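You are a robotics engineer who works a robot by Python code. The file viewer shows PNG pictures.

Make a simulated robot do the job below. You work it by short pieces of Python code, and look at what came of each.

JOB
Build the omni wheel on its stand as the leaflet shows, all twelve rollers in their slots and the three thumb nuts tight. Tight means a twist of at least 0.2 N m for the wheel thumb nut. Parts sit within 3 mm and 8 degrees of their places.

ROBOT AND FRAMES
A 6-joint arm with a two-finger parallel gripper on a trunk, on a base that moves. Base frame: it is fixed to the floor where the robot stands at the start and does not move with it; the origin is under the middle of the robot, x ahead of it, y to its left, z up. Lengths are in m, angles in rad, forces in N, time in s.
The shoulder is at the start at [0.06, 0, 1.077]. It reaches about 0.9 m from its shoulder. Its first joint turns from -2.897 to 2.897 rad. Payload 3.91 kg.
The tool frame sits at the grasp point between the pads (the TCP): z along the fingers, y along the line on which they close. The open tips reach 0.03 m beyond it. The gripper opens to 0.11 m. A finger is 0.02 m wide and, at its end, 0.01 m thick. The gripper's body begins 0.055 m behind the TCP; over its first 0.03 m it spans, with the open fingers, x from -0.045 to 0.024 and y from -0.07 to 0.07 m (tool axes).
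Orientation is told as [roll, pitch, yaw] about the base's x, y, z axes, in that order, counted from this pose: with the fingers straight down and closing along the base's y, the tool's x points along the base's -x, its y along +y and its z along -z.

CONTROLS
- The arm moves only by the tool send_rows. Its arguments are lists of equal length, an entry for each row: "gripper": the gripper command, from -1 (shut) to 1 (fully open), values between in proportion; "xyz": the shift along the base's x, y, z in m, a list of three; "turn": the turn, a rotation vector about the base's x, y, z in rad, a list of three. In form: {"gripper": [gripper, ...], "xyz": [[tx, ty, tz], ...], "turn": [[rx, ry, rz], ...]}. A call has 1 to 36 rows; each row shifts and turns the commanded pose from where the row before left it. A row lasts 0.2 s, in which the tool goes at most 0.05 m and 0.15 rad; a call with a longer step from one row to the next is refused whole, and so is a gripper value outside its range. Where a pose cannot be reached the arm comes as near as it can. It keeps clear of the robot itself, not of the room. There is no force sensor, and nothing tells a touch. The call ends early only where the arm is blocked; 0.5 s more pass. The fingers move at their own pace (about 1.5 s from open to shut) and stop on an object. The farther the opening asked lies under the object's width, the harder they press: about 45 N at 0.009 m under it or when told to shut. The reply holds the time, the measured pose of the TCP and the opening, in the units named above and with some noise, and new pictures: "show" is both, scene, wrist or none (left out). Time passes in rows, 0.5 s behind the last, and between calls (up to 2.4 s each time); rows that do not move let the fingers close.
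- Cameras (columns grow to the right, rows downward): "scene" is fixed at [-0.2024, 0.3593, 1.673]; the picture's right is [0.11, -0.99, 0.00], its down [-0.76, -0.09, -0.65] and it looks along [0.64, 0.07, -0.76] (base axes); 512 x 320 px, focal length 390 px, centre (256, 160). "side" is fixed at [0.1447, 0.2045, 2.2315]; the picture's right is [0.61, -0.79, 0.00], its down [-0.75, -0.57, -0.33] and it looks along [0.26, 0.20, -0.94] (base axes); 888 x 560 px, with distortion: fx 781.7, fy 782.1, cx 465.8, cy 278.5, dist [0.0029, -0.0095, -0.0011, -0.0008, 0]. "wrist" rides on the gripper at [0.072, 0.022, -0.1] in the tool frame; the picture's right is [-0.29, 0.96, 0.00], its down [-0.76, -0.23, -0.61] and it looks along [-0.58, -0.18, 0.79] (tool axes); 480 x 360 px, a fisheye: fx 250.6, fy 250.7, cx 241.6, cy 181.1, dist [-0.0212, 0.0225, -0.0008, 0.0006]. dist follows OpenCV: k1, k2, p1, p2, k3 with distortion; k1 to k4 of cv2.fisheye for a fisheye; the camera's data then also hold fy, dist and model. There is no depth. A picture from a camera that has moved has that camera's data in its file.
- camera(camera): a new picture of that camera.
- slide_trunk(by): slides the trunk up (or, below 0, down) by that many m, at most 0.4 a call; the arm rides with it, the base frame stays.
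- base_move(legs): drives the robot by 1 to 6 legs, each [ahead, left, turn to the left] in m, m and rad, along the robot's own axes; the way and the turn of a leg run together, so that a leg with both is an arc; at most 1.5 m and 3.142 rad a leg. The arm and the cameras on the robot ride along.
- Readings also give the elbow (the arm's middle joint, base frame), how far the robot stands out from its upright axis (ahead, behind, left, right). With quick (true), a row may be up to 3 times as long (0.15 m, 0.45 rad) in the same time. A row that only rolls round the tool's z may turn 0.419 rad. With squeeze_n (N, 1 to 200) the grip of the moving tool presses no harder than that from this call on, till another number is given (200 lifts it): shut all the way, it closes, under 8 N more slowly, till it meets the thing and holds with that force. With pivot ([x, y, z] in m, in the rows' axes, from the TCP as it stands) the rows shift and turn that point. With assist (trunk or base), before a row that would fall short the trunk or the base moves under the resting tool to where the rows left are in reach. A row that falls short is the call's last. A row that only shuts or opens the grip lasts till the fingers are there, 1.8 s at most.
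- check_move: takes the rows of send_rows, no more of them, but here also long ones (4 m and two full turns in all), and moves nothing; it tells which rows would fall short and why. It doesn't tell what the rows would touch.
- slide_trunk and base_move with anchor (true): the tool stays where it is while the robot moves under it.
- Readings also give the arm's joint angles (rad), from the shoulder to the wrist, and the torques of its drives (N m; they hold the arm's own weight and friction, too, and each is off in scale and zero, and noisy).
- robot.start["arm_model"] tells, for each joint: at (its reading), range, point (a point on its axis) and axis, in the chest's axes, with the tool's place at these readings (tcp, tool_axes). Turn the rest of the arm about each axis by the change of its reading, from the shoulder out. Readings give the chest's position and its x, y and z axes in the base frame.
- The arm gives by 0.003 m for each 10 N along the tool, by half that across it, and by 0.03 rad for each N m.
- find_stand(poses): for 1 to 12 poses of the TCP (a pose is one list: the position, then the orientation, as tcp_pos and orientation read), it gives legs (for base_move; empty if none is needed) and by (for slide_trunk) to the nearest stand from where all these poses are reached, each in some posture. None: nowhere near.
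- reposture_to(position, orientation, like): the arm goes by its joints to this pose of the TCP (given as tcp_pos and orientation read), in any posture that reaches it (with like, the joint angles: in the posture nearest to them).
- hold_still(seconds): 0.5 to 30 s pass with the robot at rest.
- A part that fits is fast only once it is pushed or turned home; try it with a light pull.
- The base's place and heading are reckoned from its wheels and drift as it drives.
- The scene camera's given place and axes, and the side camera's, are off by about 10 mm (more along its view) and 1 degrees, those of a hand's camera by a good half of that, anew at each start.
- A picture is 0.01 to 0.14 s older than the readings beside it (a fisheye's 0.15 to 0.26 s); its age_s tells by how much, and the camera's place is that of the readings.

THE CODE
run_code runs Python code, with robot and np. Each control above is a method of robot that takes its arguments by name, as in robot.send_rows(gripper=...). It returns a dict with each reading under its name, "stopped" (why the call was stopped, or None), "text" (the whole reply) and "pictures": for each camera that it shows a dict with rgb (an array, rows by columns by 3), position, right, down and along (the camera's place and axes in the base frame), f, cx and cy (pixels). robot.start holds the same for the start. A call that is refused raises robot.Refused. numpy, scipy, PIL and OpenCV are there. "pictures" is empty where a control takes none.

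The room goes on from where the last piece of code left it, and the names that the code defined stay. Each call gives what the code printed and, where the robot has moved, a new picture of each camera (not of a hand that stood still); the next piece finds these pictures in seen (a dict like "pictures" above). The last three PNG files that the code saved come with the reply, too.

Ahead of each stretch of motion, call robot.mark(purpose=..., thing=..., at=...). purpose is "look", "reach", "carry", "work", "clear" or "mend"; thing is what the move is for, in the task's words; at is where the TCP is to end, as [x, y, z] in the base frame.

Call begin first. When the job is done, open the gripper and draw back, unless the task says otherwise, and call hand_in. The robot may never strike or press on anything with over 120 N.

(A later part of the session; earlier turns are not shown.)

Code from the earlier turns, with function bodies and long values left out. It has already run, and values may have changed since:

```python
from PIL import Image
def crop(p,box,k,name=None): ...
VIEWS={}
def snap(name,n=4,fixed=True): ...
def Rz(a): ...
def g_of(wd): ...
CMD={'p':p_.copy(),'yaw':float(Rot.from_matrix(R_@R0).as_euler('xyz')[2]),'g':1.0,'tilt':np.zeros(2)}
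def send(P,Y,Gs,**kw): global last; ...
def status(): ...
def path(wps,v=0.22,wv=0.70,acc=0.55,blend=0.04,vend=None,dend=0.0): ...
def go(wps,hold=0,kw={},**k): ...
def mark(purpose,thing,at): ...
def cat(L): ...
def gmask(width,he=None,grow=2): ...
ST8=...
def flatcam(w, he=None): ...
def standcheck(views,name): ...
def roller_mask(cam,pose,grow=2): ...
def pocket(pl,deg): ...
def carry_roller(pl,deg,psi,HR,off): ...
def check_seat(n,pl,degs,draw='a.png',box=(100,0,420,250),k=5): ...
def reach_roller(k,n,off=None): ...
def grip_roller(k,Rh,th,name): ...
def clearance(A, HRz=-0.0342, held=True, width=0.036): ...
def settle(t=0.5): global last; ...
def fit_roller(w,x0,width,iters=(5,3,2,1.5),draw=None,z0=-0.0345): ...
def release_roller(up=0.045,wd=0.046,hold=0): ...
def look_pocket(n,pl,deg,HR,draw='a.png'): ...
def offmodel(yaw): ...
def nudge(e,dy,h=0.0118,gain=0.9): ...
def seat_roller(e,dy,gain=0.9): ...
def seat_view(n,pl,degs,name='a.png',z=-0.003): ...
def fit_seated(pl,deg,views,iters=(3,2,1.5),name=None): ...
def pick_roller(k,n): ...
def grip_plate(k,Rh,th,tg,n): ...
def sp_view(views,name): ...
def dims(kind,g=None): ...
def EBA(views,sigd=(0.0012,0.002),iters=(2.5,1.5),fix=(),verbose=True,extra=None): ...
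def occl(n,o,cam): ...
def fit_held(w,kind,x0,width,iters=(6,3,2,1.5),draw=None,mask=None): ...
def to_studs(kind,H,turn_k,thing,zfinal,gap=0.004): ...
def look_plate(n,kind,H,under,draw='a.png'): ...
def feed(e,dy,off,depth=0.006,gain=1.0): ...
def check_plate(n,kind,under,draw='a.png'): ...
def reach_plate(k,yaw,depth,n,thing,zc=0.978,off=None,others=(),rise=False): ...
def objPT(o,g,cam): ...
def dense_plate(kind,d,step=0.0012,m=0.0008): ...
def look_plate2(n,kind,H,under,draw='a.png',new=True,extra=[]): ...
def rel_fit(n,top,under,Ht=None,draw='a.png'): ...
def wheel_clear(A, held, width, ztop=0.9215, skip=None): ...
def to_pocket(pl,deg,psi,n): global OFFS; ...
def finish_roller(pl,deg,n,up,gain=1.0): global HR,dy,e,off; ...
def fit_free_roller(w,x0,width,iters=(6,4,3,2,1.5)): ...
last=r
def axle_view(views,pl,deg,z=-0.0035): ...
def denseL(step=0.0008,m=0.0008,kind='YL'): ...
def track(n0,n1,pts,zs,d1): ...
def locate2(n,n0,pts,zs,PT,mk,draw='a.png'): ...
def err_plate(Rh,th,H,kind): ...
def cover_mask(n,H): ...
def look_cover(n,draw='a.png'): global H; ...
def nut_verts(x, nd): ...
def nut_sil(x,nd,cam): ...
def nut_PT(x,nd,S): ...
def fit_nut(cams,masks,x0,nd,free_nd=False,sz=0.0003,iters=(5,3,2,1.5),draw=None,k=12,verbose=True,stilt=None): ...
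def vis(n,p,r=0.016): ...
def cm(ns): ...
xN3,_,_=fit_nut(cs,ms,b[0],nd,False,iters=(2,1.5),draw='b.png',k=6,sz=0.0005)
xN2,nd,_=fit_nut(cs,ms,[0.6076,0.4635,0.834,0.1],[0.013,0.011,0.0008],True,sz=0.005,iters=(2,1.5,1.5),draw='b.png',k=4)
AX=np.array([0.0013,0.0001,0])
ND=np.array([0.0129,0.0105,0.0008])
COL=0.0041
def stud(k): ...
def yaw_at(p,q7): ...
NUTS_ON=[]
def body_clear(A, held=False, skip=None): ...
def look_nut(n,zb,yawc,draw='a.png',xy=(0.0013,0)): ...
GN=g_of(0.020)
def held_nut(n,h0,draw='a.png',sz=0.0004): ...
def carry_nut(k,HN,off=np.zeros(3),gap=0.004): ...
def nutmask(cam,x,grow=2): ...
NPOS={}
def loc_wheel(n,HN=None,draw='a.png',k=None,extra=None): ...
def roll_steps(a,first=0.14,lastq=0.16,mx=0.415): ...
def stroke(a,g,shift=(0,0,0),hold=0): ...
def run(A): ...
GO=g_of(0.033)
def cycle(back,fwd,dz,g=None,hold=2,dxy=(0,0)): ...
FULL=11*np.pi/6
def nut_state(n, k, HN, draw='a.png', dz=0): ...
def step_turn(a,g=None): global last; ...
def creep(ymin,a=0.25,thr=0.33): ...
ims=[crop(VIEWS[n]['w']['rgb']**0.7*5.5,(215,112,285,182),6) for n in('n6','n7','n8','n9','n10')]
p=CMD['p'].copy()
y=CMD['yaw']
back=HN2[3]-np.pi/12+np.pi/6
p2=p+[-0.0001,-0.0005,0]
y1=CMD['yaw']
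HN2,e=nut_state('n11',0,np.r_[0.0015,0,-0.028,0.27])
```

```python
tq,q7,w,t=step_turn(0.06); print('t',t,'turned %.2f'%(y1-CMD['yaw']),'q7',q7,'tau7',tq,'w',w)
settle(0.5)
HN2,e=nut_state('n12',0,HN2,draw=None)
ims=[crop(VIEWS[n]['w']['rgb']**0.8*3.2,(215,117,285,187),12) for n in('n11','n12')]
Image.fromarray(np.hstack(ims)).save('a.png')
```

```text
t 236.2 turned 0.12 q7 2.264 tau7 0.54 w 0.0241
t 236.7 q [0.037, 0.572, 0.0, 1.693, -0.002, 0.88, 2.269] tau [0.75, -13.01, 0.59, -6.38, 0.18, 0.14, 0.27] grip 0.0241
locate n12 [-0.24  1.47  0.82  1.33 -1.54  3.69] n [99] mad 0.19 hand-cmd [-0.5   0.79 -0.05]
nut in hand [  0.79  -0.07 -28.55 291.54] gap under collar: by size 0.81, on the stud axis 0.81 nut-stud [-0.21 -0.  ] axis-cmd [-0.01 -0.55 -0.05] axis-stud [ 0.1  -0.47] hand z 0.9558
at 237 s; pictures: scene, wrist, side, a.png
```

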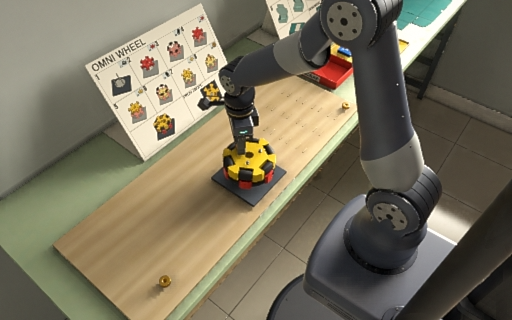

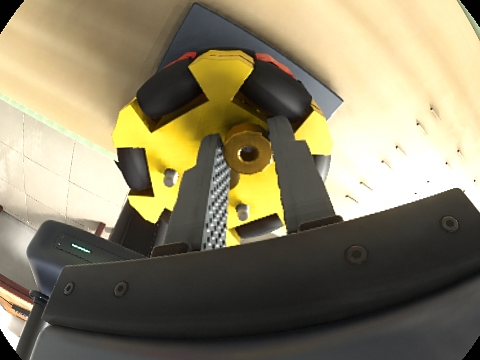

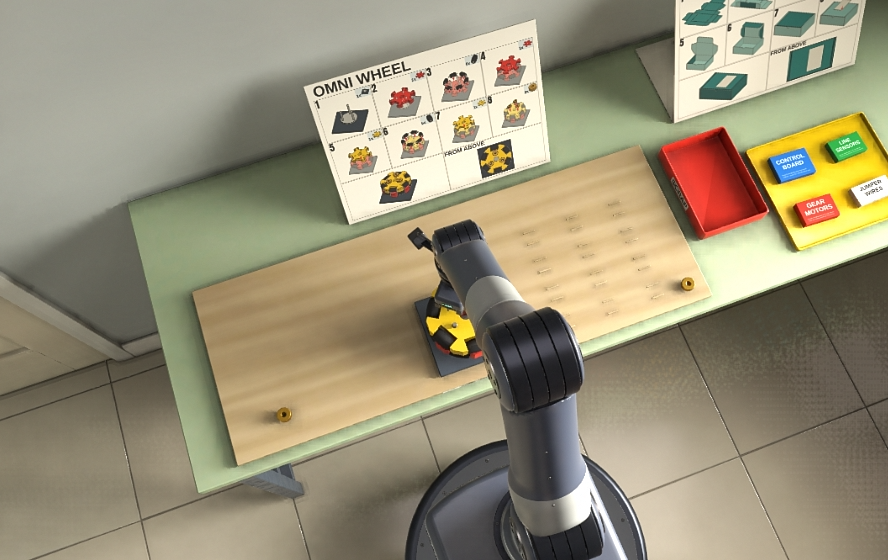

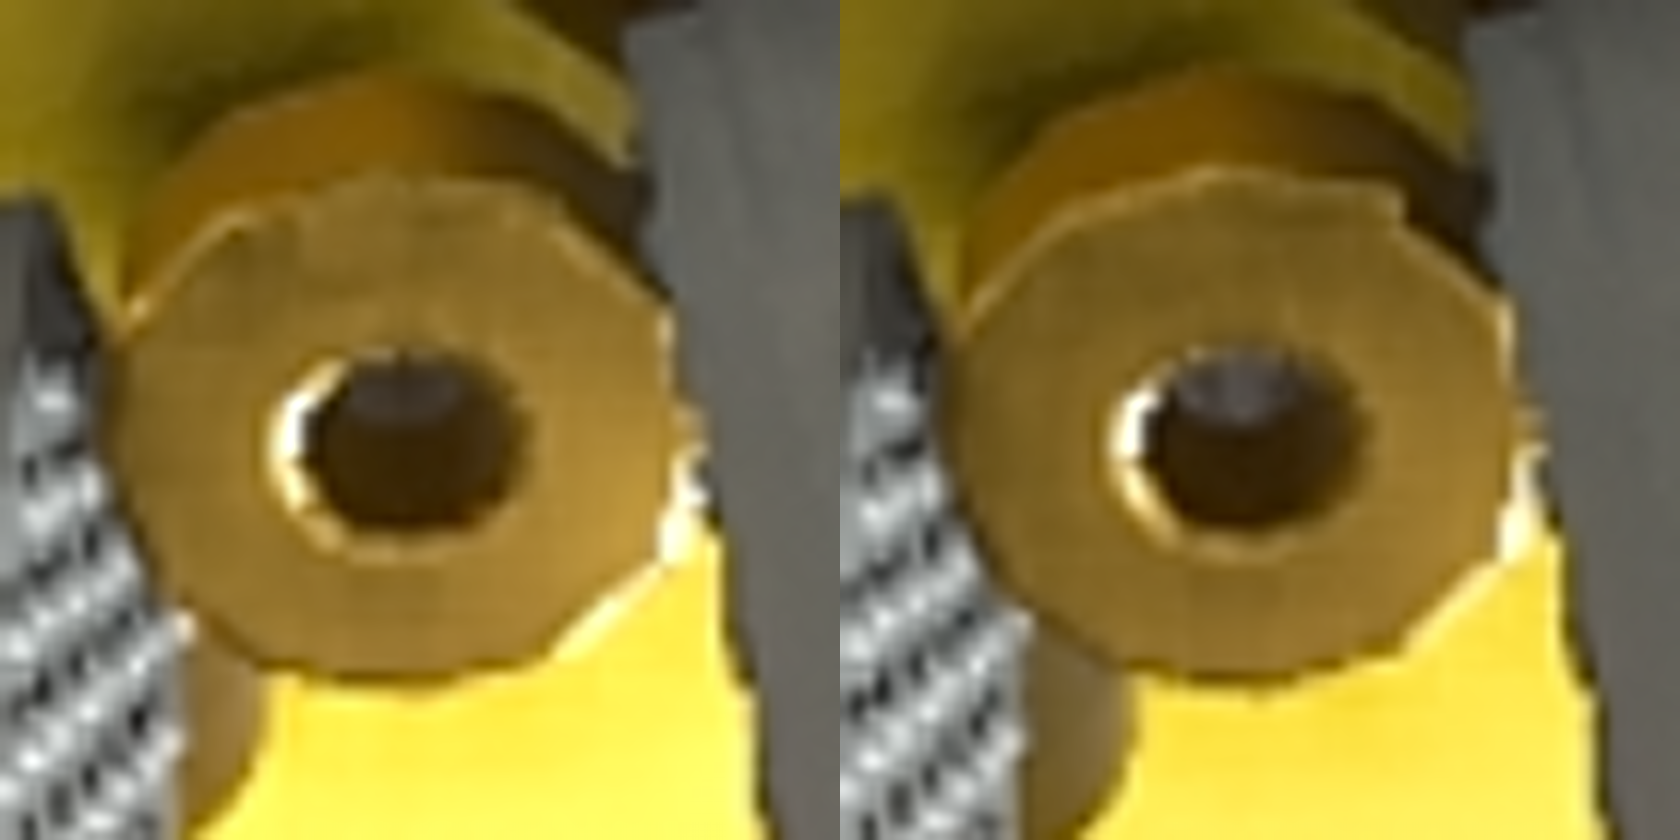

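```python
NUTS_ON.append(0); NPOS[0]=np.r_[stud(0)[:2],0.9272,0.0]
def reach_nut(x,yaw,n):
    p0=CMD['p'].copy(); y0=CMD['yaw']; pre=np.r_[x[:2],0.8447+0.03+0.008]; a=p0[:2]; b=pre[:2]; g=g_of(0.042)
    mark('clear','wheel thumb nut',np.r_[a,0.985]); send([p0],[y0],[g_of(0.035)])
    wps=[(np.r_[a,0.988],y0,g_of(0.035)),(np.r_[a+(b-a)*0.45,0.988],y0+(yaw-y0)*0.42,g),(np.r_[b,0.935],y0+(yaw-y0)*0.93,g),(pre,yaw,g)]
    A=path(wps,blend=0.014,vend=0.05,dend=0.008,wv=0.73); bc=body_clear(A,skip=p0); print(len(A),bc); assert bc[0]>0.003
    A=np.vstack([A,A[-1],A[-1]]); i=int(np.argmax(A[:,2]>0.98))+1
    mark('reach','wheel thumb nut',np.r_[b,0.8645]); run(A)
    return look_nut(n,xN2[2],x[3])
yaw=xN3[3]+np.pi/12+np.pi/6
hn,z0=reach_nut(xN3,yaw,'n13'); print(z0)
```

```text
20 (np.float64(0.0074), array([ 0.4893,  0.455 ,  0.9741, -1.2814, -0.3616]))
t 242.4 cmd [0.7839 0.144  0.8827] 1.204 | cam-cmd mm [1.5  0.3  0.54] rot mrad [-3.2  1.5  2.1] | read-cmd [ 1.2 -0.9  0.9] grip 0.0422
   q [0.963, 0.944, 0.0, 1.272, -0.003, 0.925, -1.15] tau [0.33, -18.68, 0.62, -5.49, -0.19, -0.17, 0.14] chest z 1.077
nut [  2.08   1.53 -48.38 249.76] nd [12.9 10.5  0.8] n 96 cost 0.48
-0.0496990777531493
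at 242 s; pictures: scene, wrist, side, t.png, a.png
```

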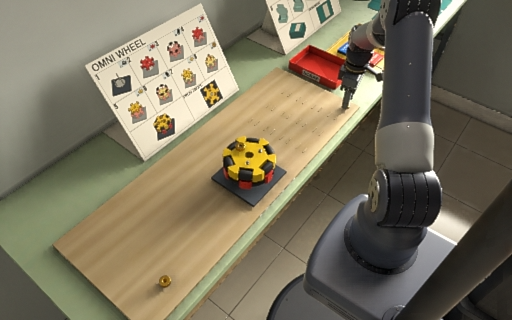

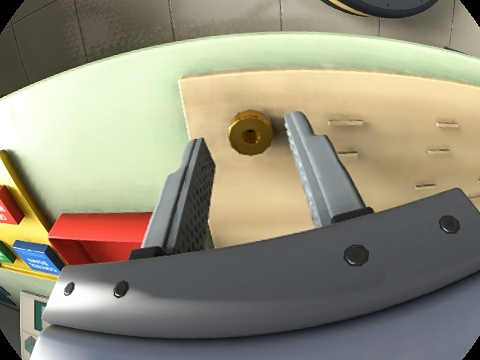

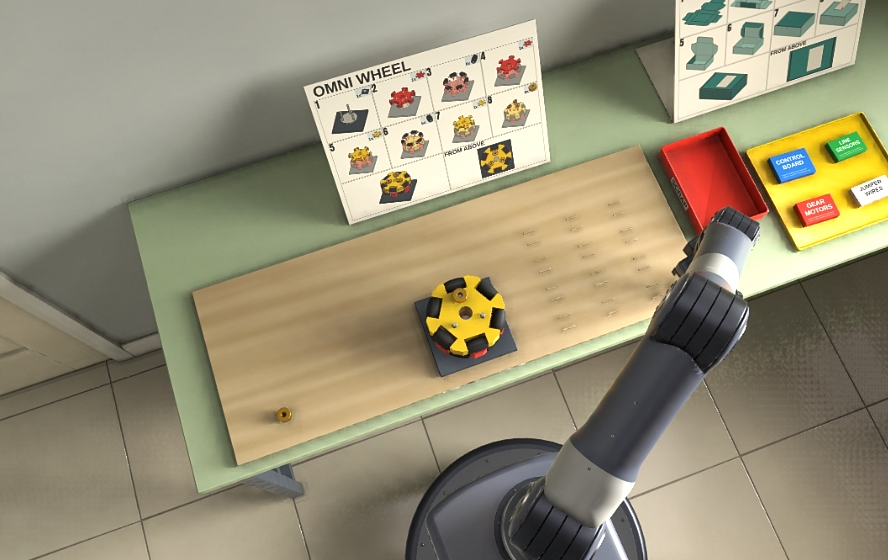

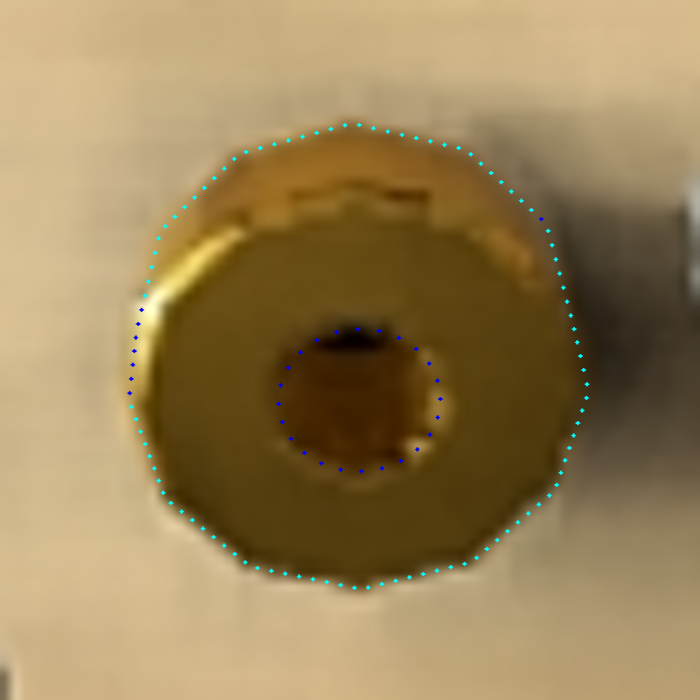

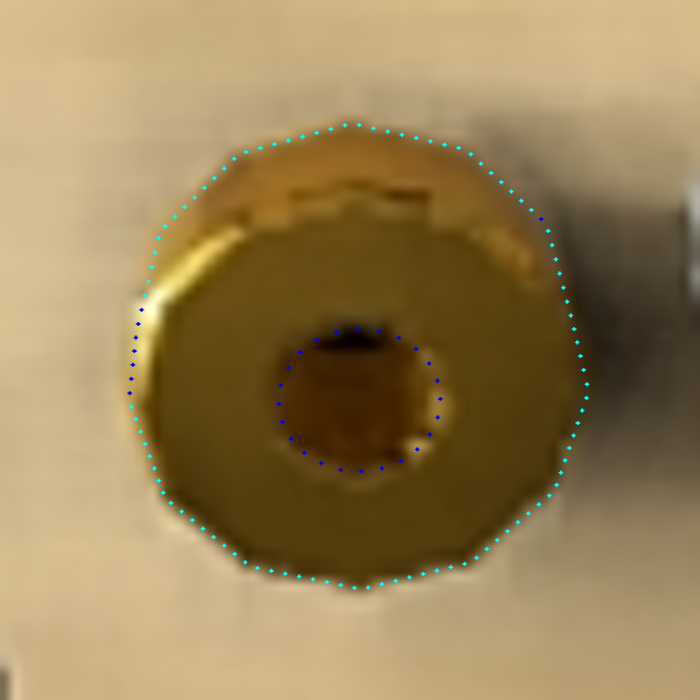

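```python
y=CMD['yaw']-0.008; tg=CMD['p']+Rz(y)@np.array([0.0008,0.0008,-0.0186])
go([(tg,y,g_of(0.034))],v=0.06,hold=2)
hn,z0=look_nut('n14',xN2[2],xN3[3],draw=None); print(z0)
d=np.array([0.8*(hn[0]-AX[0]),0.4*hn[1],0.7*(hn[2]+0.0297)])
if abs(d[0])>0.0004:
    tg=CMD['p']+Rz(y)@d; send([tg,tg,tg],[y]*3,[g_of(0.030),g_of(0.030),GN])
else: send([tg],[y],[GN]); d=d*0
status(); assert 0.022<last['grip_width']<0.027
HN=held_nut('n15',[hn[0]-d[0],0,hn[2]-d[2],0.262],draw='a.png')
```

```text
t 243.2 cmd [0.7834 0.145  0.8641] 1.196 | cam-cmd mm [ 0.15 -0.34  0.24] rot mrad [-3.5  3.2  2.1] | read-cmd [ 0.1 -1.7  0.6] grip 0.0343
   q [0.962, 0.976, 0.0, 1.279, -0.003, 0.888, -1.14] tau [0.21, -18.83, 0.22, -5.64, -0.16, -0.14, 0.1] chest z 1.077
nut [   2.11   -1.11  -29.57 -244.11] nd [12.9 10.5  0.8] n 111 cost 0.62
-0.030800004495868505
t 244.7 cmd [0.7841 0.1455 0.8642] 1.196 | cam-cmd mm [ 0.96  0.04 -0.15] rot mrad [-0.3 -3.5  2.3] | read-cmd [-0.1 -0.8  1.2] grip 0.0243
   q [0.96, 0.974, 0.0, 1.281, -0.003, 0.881, -1.138] tau [0.07, -18.44, 0.4, -5.51, -0.16, -0.14, 0.09] chest z 1.077
nut [  0.87  -0.02 -29.64 283.96] nd [12.9 10.5  0.8] n 70 cost 0.32
at 245 s; pictures: scene, wrist, side, t.png, a.png
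```

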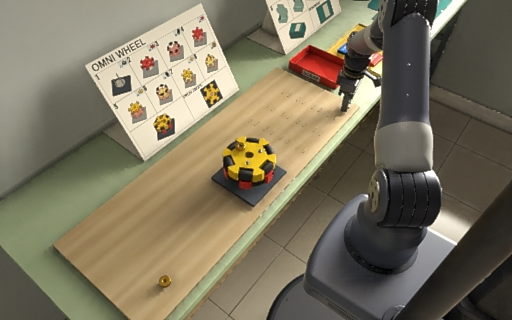

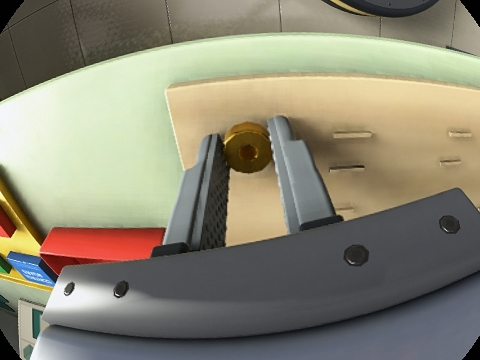

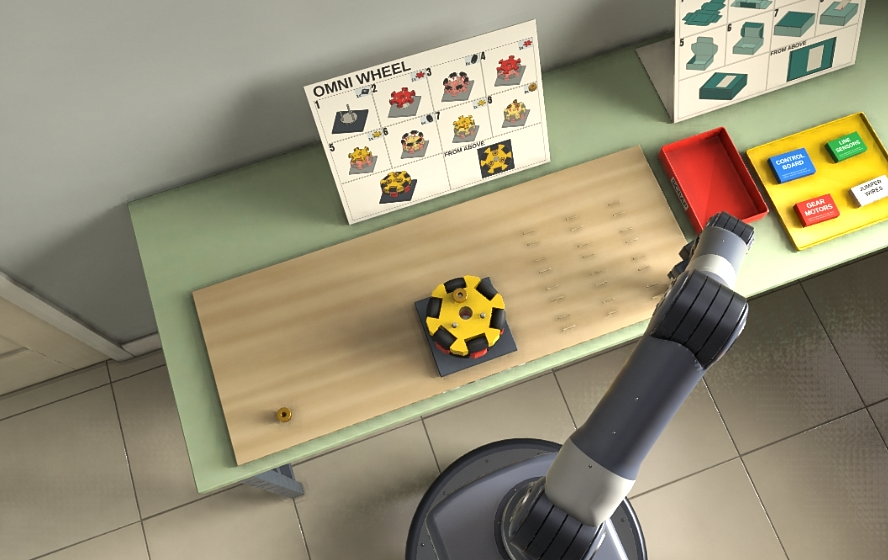

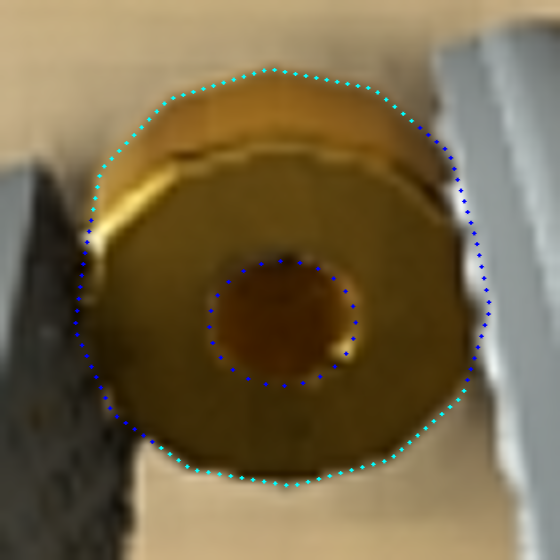

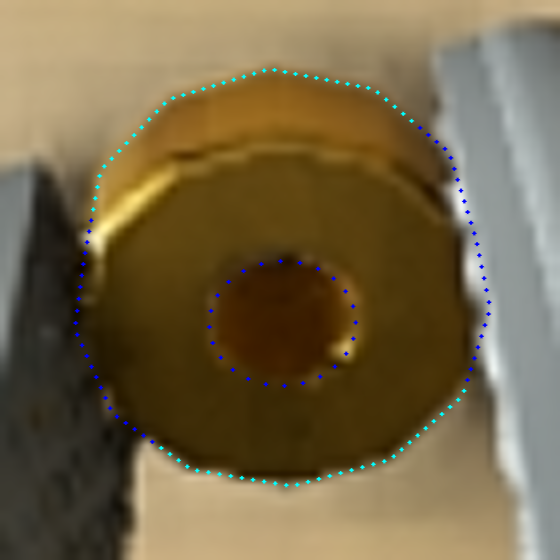

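```python
carry_nut(2,HN,off=np.array([0.0003,0.0003,0.0012]))
def hover_state(n,k,HN,draw='a.png'):
    v=snap(n,fixed=False); HN2=fit_nut([flatcam(v['w'])],[gmask(last['grip_width'],ST8['he'],1)],HN,ND,sz=0.0003,iters=(3,2,1.5))[0]
    Rh,th=loc_wheel(n,HN2,draw); e=th+Rh@(HN2[:3]-[0,0,COL])-stud(k); ax=th+Rh@(AX-[0,0,0.03])+[0,0,0.03]
    print('collar bottom minus stud tip',(e*1e3).round(2),'tilt',(Rh[:2,2]*1e3).round(1),'axis-cmd',((ax-CMD['p'])*1e3).round(2),'axis-stud',((ax-stud(k))[:2]*1e3).round(2),'hand z %.4f'%th[2]); return HN2,e
HN2,e=hover_state('n16',2,HN)
```

```text
(np.float64(0.0133), array([ 0.4859,  0.4024,  0.9783,  3.7685, -0.6364]))
t 250.3 cmd [0.4832 0.4047 0.9665] 3.7914 | cam-cmd mm [-1.06 -0.71  0.3 ] rot mrad [ 2.5 -3.9 -3.7] | read-cmd [-0.2 -2.5  0.3] grip 0.0243
   q [0.11, 0.452, 0.0, 1.843, -0.002, 0.845, -2.882] tau [-0.08, -10.06, 0.37, -6.15, -0.13, -0.09, 0.09] chest z 1.077
nut [  0.61  -0.02 -29.26 264.49] nd [12.9 10.5  0.8] n 71 cost 0.54
locate n16 [ 0.48 -0.69  1.09 -0.9  -0.42  2.25] n [114] mad 0.22 hand-cmd [-0.49 -1.6   1.39]
collar bottom minus stud tip [-1.42 -2.56  4.56] tilt [-4.3 -1.6] axis-cmd [-1.34 -2.42  1.38] axis-stud [-1.91 -3.08] hand z 0.9678
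at 250 s; pictures: scene, wrist, side, a.png
```

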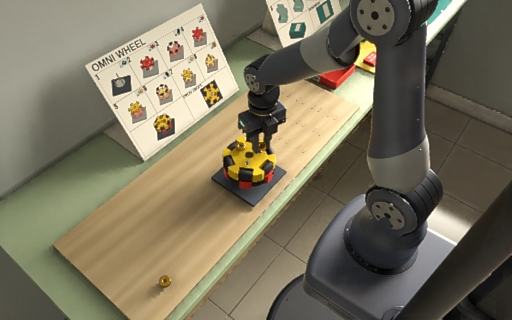

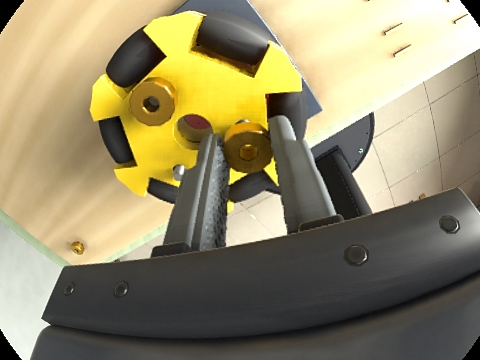

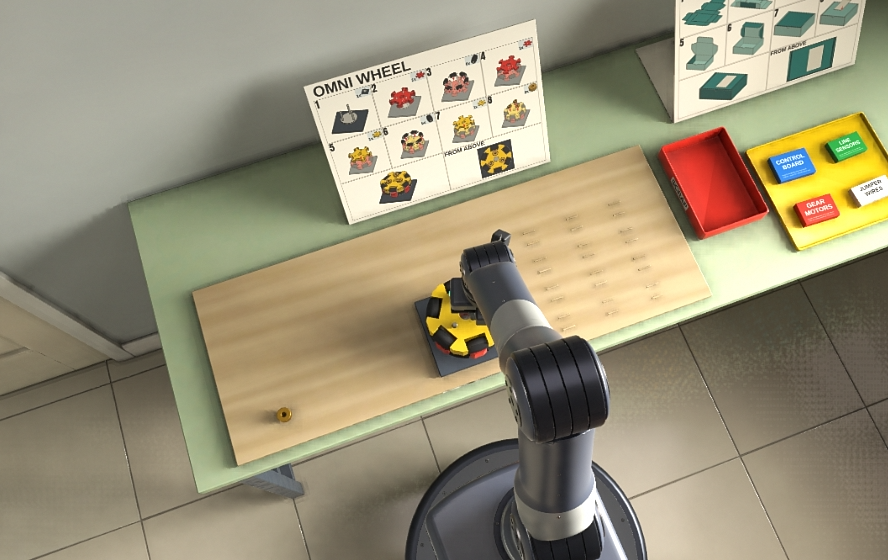

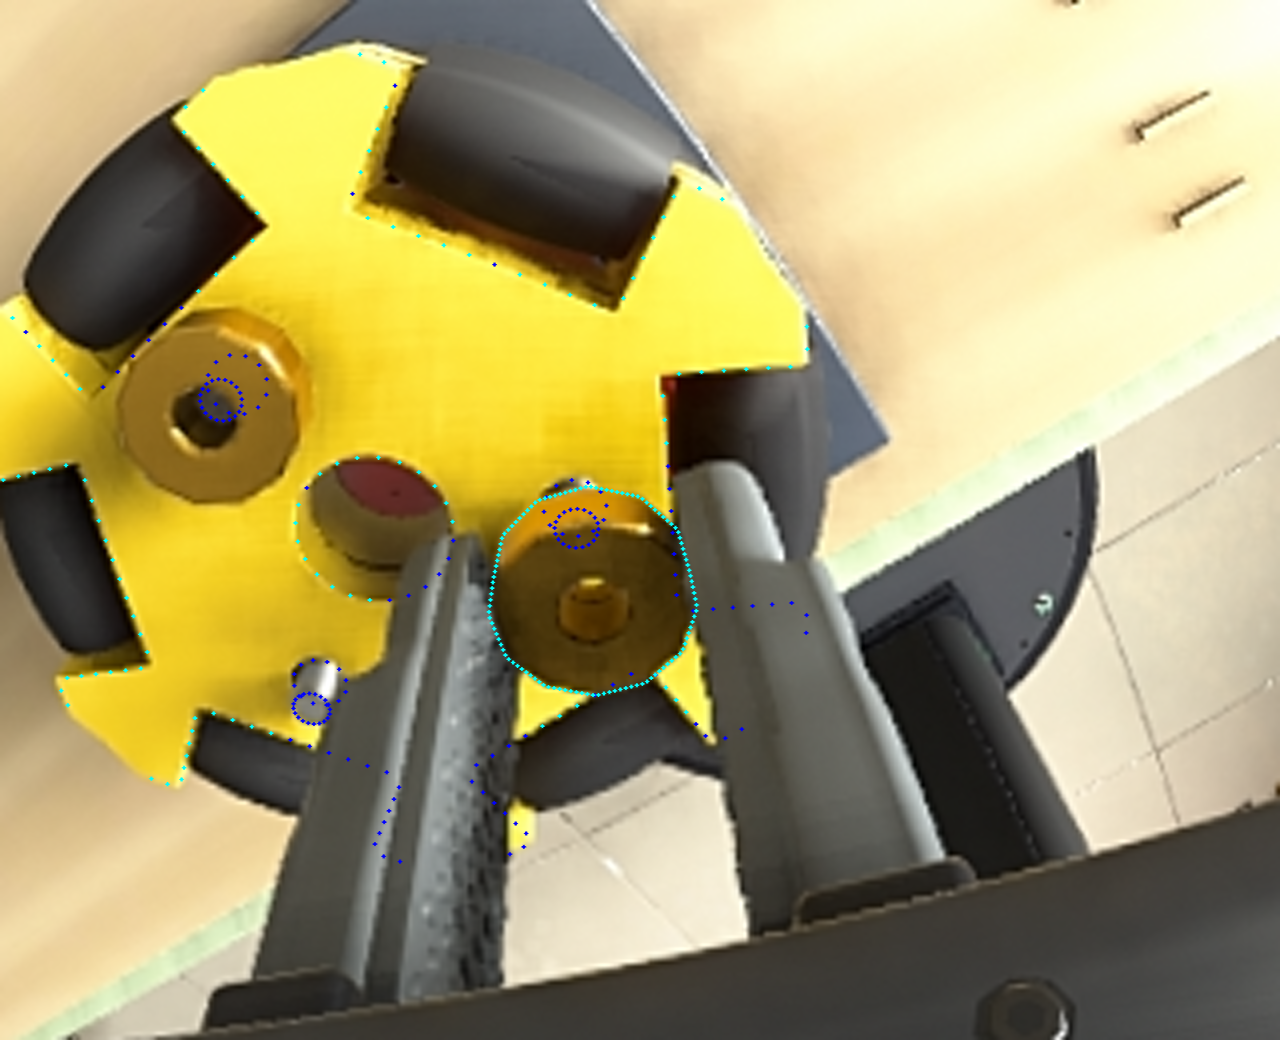

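```python
def set_nut(k,e,n,gain=0.85):
    global HN2
    p=CMD['p']-gain*np.r_[e[:2],0]; y=CMD['yaw']; h=e[2]; t0=np.array(last['joint torques'])
    P=[p+[0,0,t-h] for t in(0.0035,0.002,0.0005,-0.0012,-0.003,-0.003,-0.003)]
    send(P,[y]*7,[GN]*7); status(); print('dtau',(np.array(last['joint torques'])-t0).round(2))
    HN2,e=hover_state(n,k,HN2); return e
e=set_nut(2,e,'n17')
```

```text
t 251.8 cmd [0.4844 0.4069 0.9589] 3.7914 | cam-cmd mm [-1.38 -1.61  1.74] rot mrad [-1.3 -4.2 -1.6] | read-cmd [-1.5 -2.7  3.2] grip 0.0245
   q [0.106, 0.471, 0.0, 1.84, -0.005, 0.831, -2.876] tau [-0.84, -7.47, 0.23, -4.69, 0.16, -0.45, 0.1] chest z 1.0763
dtau [-0.76  2.59 -0.14  1.46  0.29 -0.36  0.01]
nut [  0.85  -0.   -29.71 280.74] nd [12.9 10.5  0.8] n 70 cost 0.29
locate n17 [ 1.04  0.61  0.9  -0.4  -0.13  0.82] n [117] mad 0.22 hand-cmd [-0.31 -1.09  2.64]
collar bottom minus stud tip [-0.21 -0.14 -2.19] tilt [-4.3  1.7] axis-cmd [-1.16 -2.01  2.64] axis-stud [-0.52 -0.48] hand z 0.9615
at 252 s; pictures: scene, wrist, side, a.png
```

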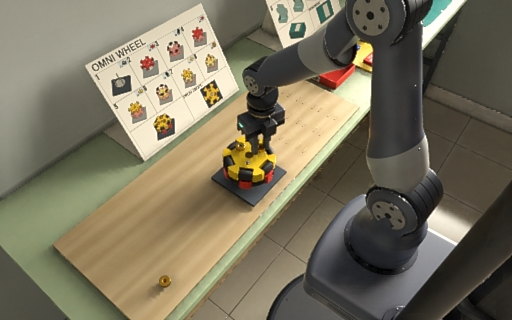

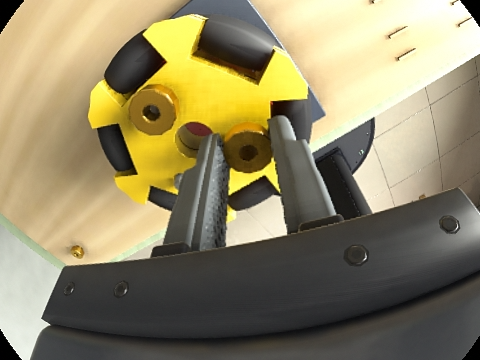

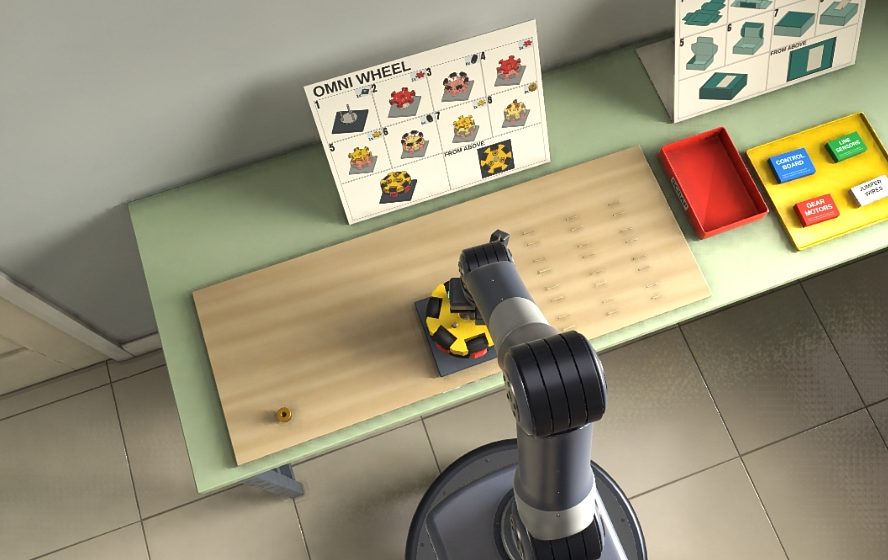

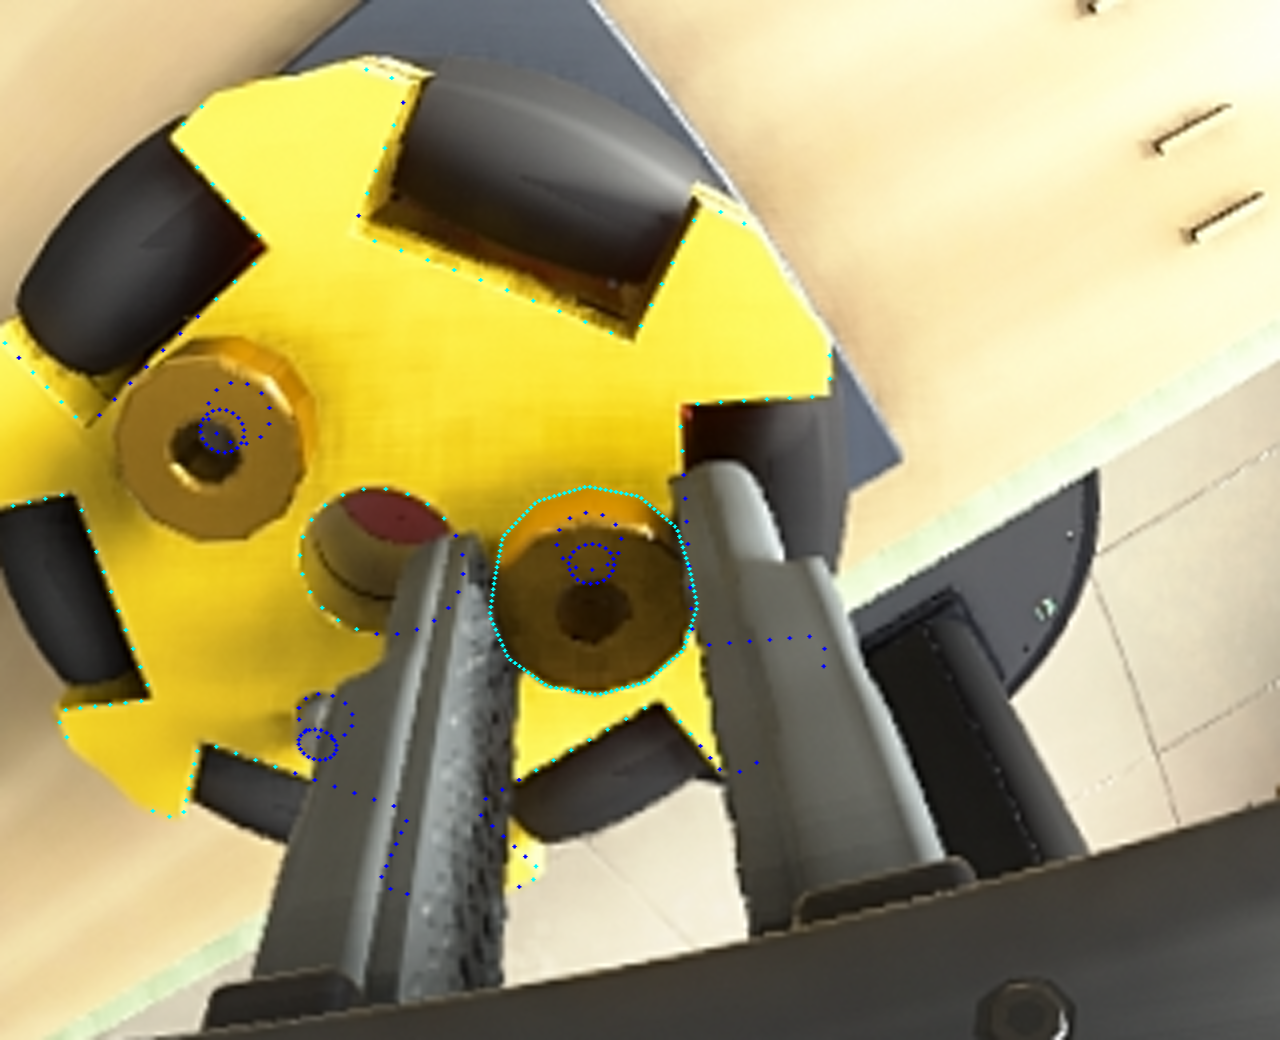

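```python
mark('work','wheel thumb nut',CMD['p']+[0,0,-0.004])
YW=CMD['yaw']; run(stroke(-FULL,GN,(0,0,-0.0006),hold=2))
HN2,e=nut_state('n18',2,HN2,draw=None)
assert e[2]<0.0051 and abs(last['joint torques'][6]-0.09)<0.15
cycle(FULL,FULL,-0.0009)
HN2,e=nut_state('n19',2,HN2)
```

```text
t 255.3 cmd [0.4844 0.4069 0.9583] -1.9682 | cam-cmd mm [-1.38 -2.56  0.98] rot mrad [-3.8  1.1  5.3] | read-cmd [-1.2 -1.9  0.9] grip 0.0245
   q [0.106, 0.475, 0.0, 1.838, -0.002, 0.831, 2.873] tau [-1.39, -8.76, 0.1, -4.31, 0.37, -0.35, 0.16] chest z 1.0762
locate n18 [-0.34  2.17  0.9   2.55 -0.38 20.61] n [136] mad 0.22 hand-cmd [-0.64 -0.96  1.74]
nut in hand [  0.22   0.16 -28.63 252.58] gap under collar: by size 5.01, on the stud axis 4.58 nut-stud [0.05 0.27] axis-cmd [-1.04 -2.25  1.74] axis-stud [-0.4  -0.73] hand z 0.9600
t 263.6 cmd [0.4844 0.4069 0.9574] -1.9682 | cam-cmd mm [-1.32 -0.97 -1.92] rot mrad [ 1.4  1.3 -0.2] | read-cmd [-1.6 -1.8  0.1] grip 0.0245
   q [0.108, 0.482, 0.0, 1.841, 0.003, 0.819, 2.873] tau [-0.66, -13.0, 0.06, -5.27, -0.06, 0.51, 0.1] chest z 1.0765
locate n19 [ 1.11  1.49  1.22 -0.81 -1.09  3.11] n [131] mad 0.20 hand-cmd [ 0.04  0.33 -0.69]
nut in hand [  1.58   0.21 -26.2  249.96] gap under collar: by size 4.10, on the stud axis 3.42 nut-stud [0.26 0.32] axis-cmd [-0.37 -0.89 -0.69] axis-stud [0.27 0.63] hand z 0.9567
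at 264 s; pictures: scene, wrist, side, a.png
```

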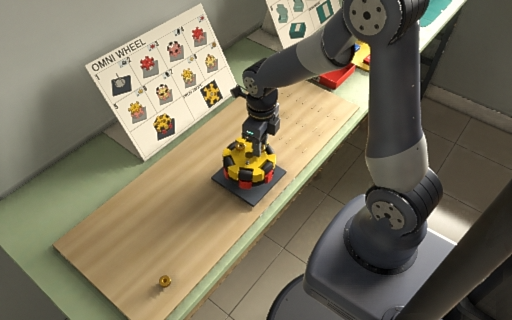

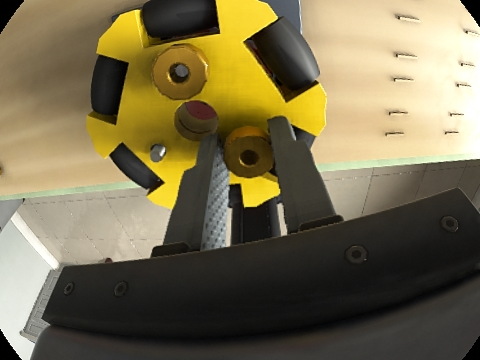

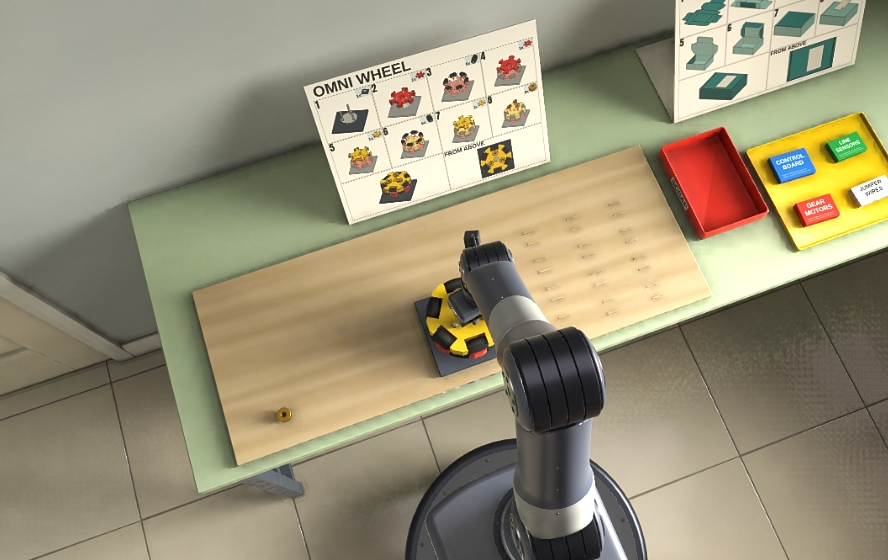

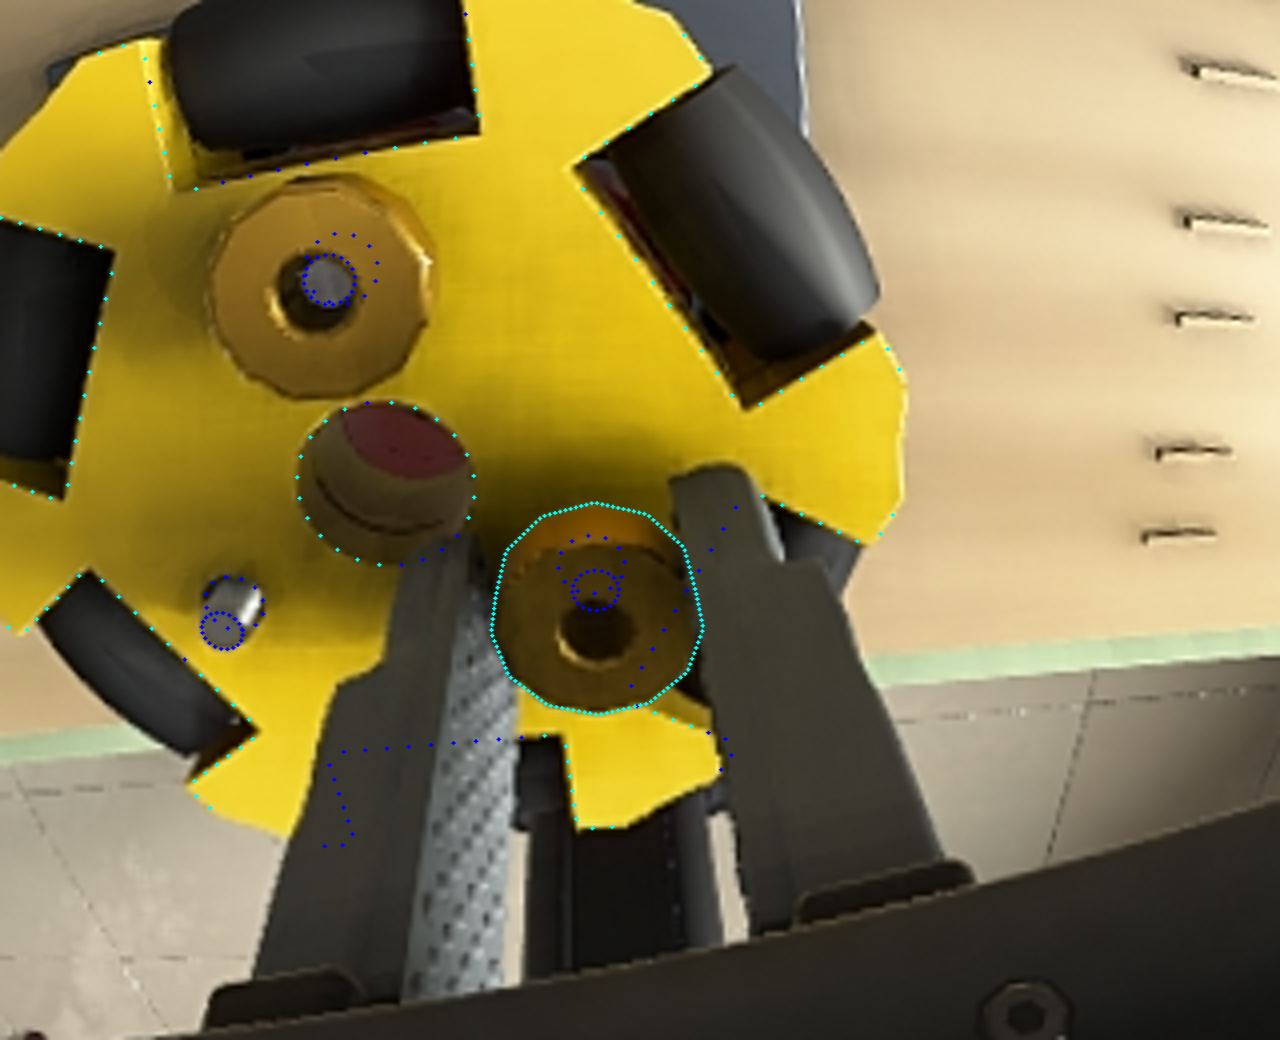

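```python
cycle(FULL,FULL,-0.0004,dxy=(-0.0001,-0.0002))
HN2,e=nut_state('n20',2,HN2,draw=None,dz=-0.001)
assert e[2]>0.0019 and abs(last['joint torques'][6]-0.09)<0.15
cycle(FULL,FULL,-0.0006)
HN2,e=nut_state('n21',2,HN2)
```

```text
t 271.4 cmd [0.4843 0.4067 0.957 ] -1.9682 | cam-cmd mm [-0.45 -0.91 -0.85] rot mrad [ 3.1 -1.5 -2.2] | read-cmd [-1.3 -0.5 -0.3] grip 0.0245
   q [0.108, 0.478, 0.0, 1.843, 0.003, 0.815, 2.876] tau [-1.1, -11.44, 0.03, -4.05, 0.48, 0.54, 0.14] chest z 1.0765
locate n20 [ 0.06  1.26  1.22 -0.49 -0.51  4.87] n [130] mad 0.22 hand-cmd [-0.1   0.13  0.38]
nut in hand [  1.05   0.21 -27.71 254.53] gap under collar: by size 3.26, on the stud axis 2.36 nut-stud [0.27 0.46] axis-cmd [-0.45 -1.03  0.38] axis-stud [0.09 0.29] hand z 0.9574
t 279.3 cmd [0.4843 0.4067 0.9564] -1.9682 | cam-cmd mm [-3.17 -3.24  0.37] rot mrad [-9.5  4.4 -2.7] | read-cmd [-2.  -2.3  0.3] grip 0.0244
   q [0.108, 0.483, 0.0, 1.84, -0.002, 0.827, 2.882] tau [-1.5, -12.02, 0.27, -7.66, 0.57, -1.12, 0.07] chest z 1.0763
locate n21 [ 1.59  2.18  0.    1.59 -0.78 14.04] n [135] mad 0.24 hand-cmd [-0.79 -1.47  0.26]
nut in hand [ -0.92   0.3  -28.31 246.32] gap under collar: by size 1.93, on the stud axis 1.07 nut-stud [0.29 0.41] axis-cmd [-1.3  -2.95  0.27] axis-stud [-0.76 -1.63] hand z 0.9567
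at 279 s; pictures: scene, wrist, side, a.png
```

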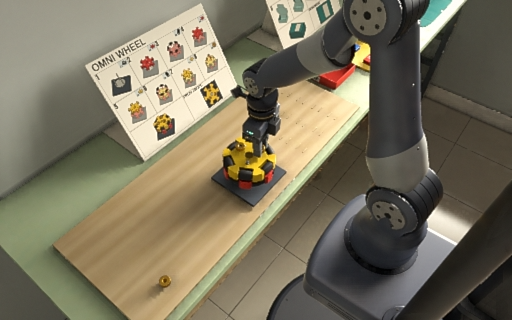

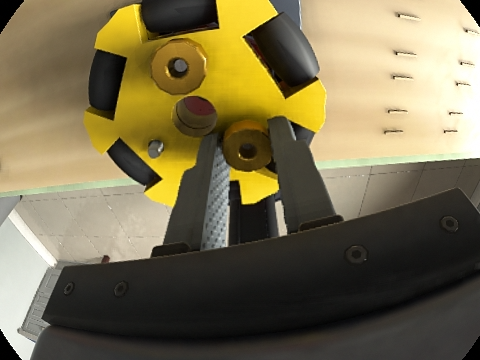

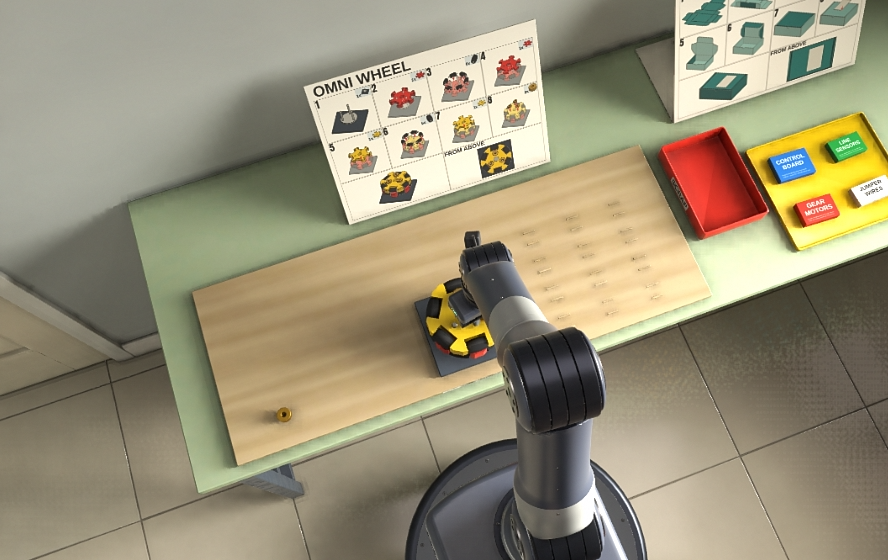

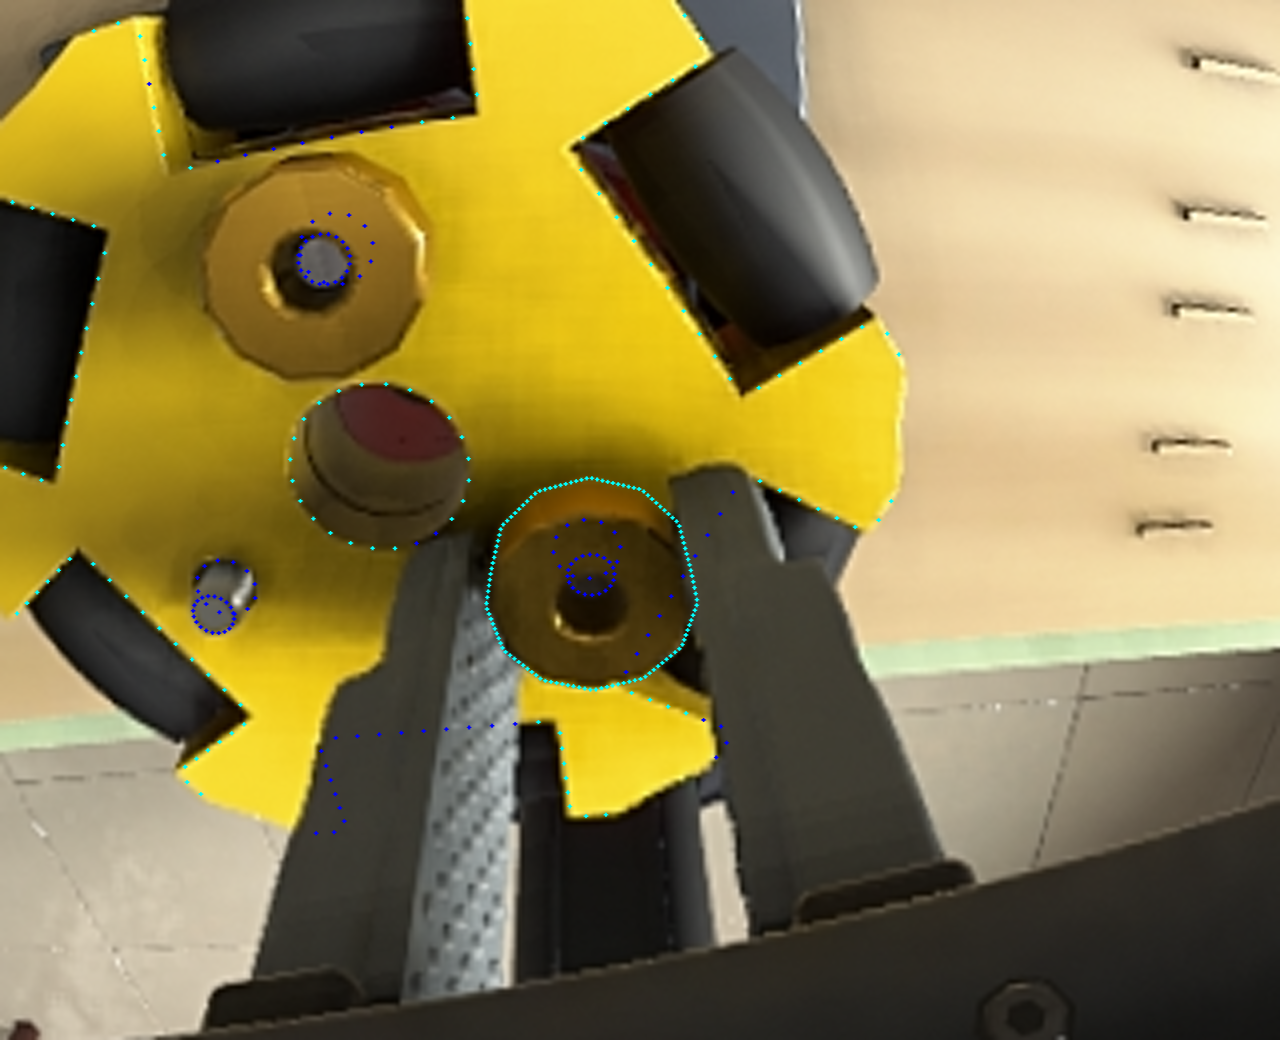

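```python
GF=g_of(0.012)
def finish_nut(first=0.9,dxy=(0,0)):
    cycle(5*np.pi/6,first,-0.0001,g=GF,hold=0,dxy=dxy); y1=CMD['yaw']+first; tq=last['joint torques'][6]; n=0
    while CMD['yaw']>YW-FULL+0.01:
        a=0.2 if tq<0.27 else 0.08
        tq,q7,w,t=step_turn(min(a,CMD['yaw']-YW+FULL)); print('t',t,'turned %.2f'%(y1-CMD['yaw']),'q7',q7,'tau7',tq,'w',w)
        n+=tq>0.47
        if n>=2 or tq>0.62: return True
    return False
print(finish_nut(dxy=(0.0002,0.0004)))
HN2,e=nut_state('n22',2,np.r_[0.001,0,-0.028,0.33])
```

```text
t 283.4 cmd [0.4845 0.4071 0.9563] -0.2502 | cam-cmd mm [-1.09 -2.76 -1.  ] rot mrad [-2.4 -1.6  4.3] | read-cmd [-1.3 -2.9  0.3] grip 0.0242
   q [0.106, 0.482, 0.0, 1.843, -0.005, 0.819, 1.159] tau [-1.41, -11.39, 0.14, -5.44, 0.47, 0.01, 0.14] chest z 1.0763
t 283.9 turned 1.10 q7 1.36 tau7 0.14 w 0.0242
t 284.4 turned 1.30 q7 1.56 tau7 0.14 w 0.0242
t 285.0 turned 1.50 q7 1.763 tau7 0.14 w 0.0242
t 285.6 turned 1.70 q7 1.963 tau7 0.16 w 0.0242
t 286.1 turned 1.90 q7 2.157 tau7 0.1 w 0.0242
t 286.6 turned 2.10 q7 2.351 tau7 0.19 w 0.0242
t 287.1 turned 2.30 q7 2.55 tau7 0.31 w 0.0242
t 287.6 turned 2.38 q7 2.63 tau7 0.38 w 0.0242
t 288.1 turned 2.46 q7 2.709 tau7 0.32 w 0.0242
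t 288.6 turned 2.54 q7 2.779 tau7 0.5 w 0.0243
t 289.1 turned 2.62 q7 2.857 tau7 0.53 w 0.0243
True
locate n22 [-0.68  1.54 -0.05  4.9   2.17 38.28] n [134] mad 0.33 hand-cmd [-0.62 -1.17 -0.52]
nut in hand [  0.21   0.29 -28.25 306.15] gap under collar: by size 1.12, on the stud axis 0.61 nut-stud [0.15 0.27] axis-cmd [-1.19 -2.42 -0.51] axis-stud [-0.45 -0.69] hand z 0.9558
at 289 s; pictures: scene, wrist, side, a.png
```

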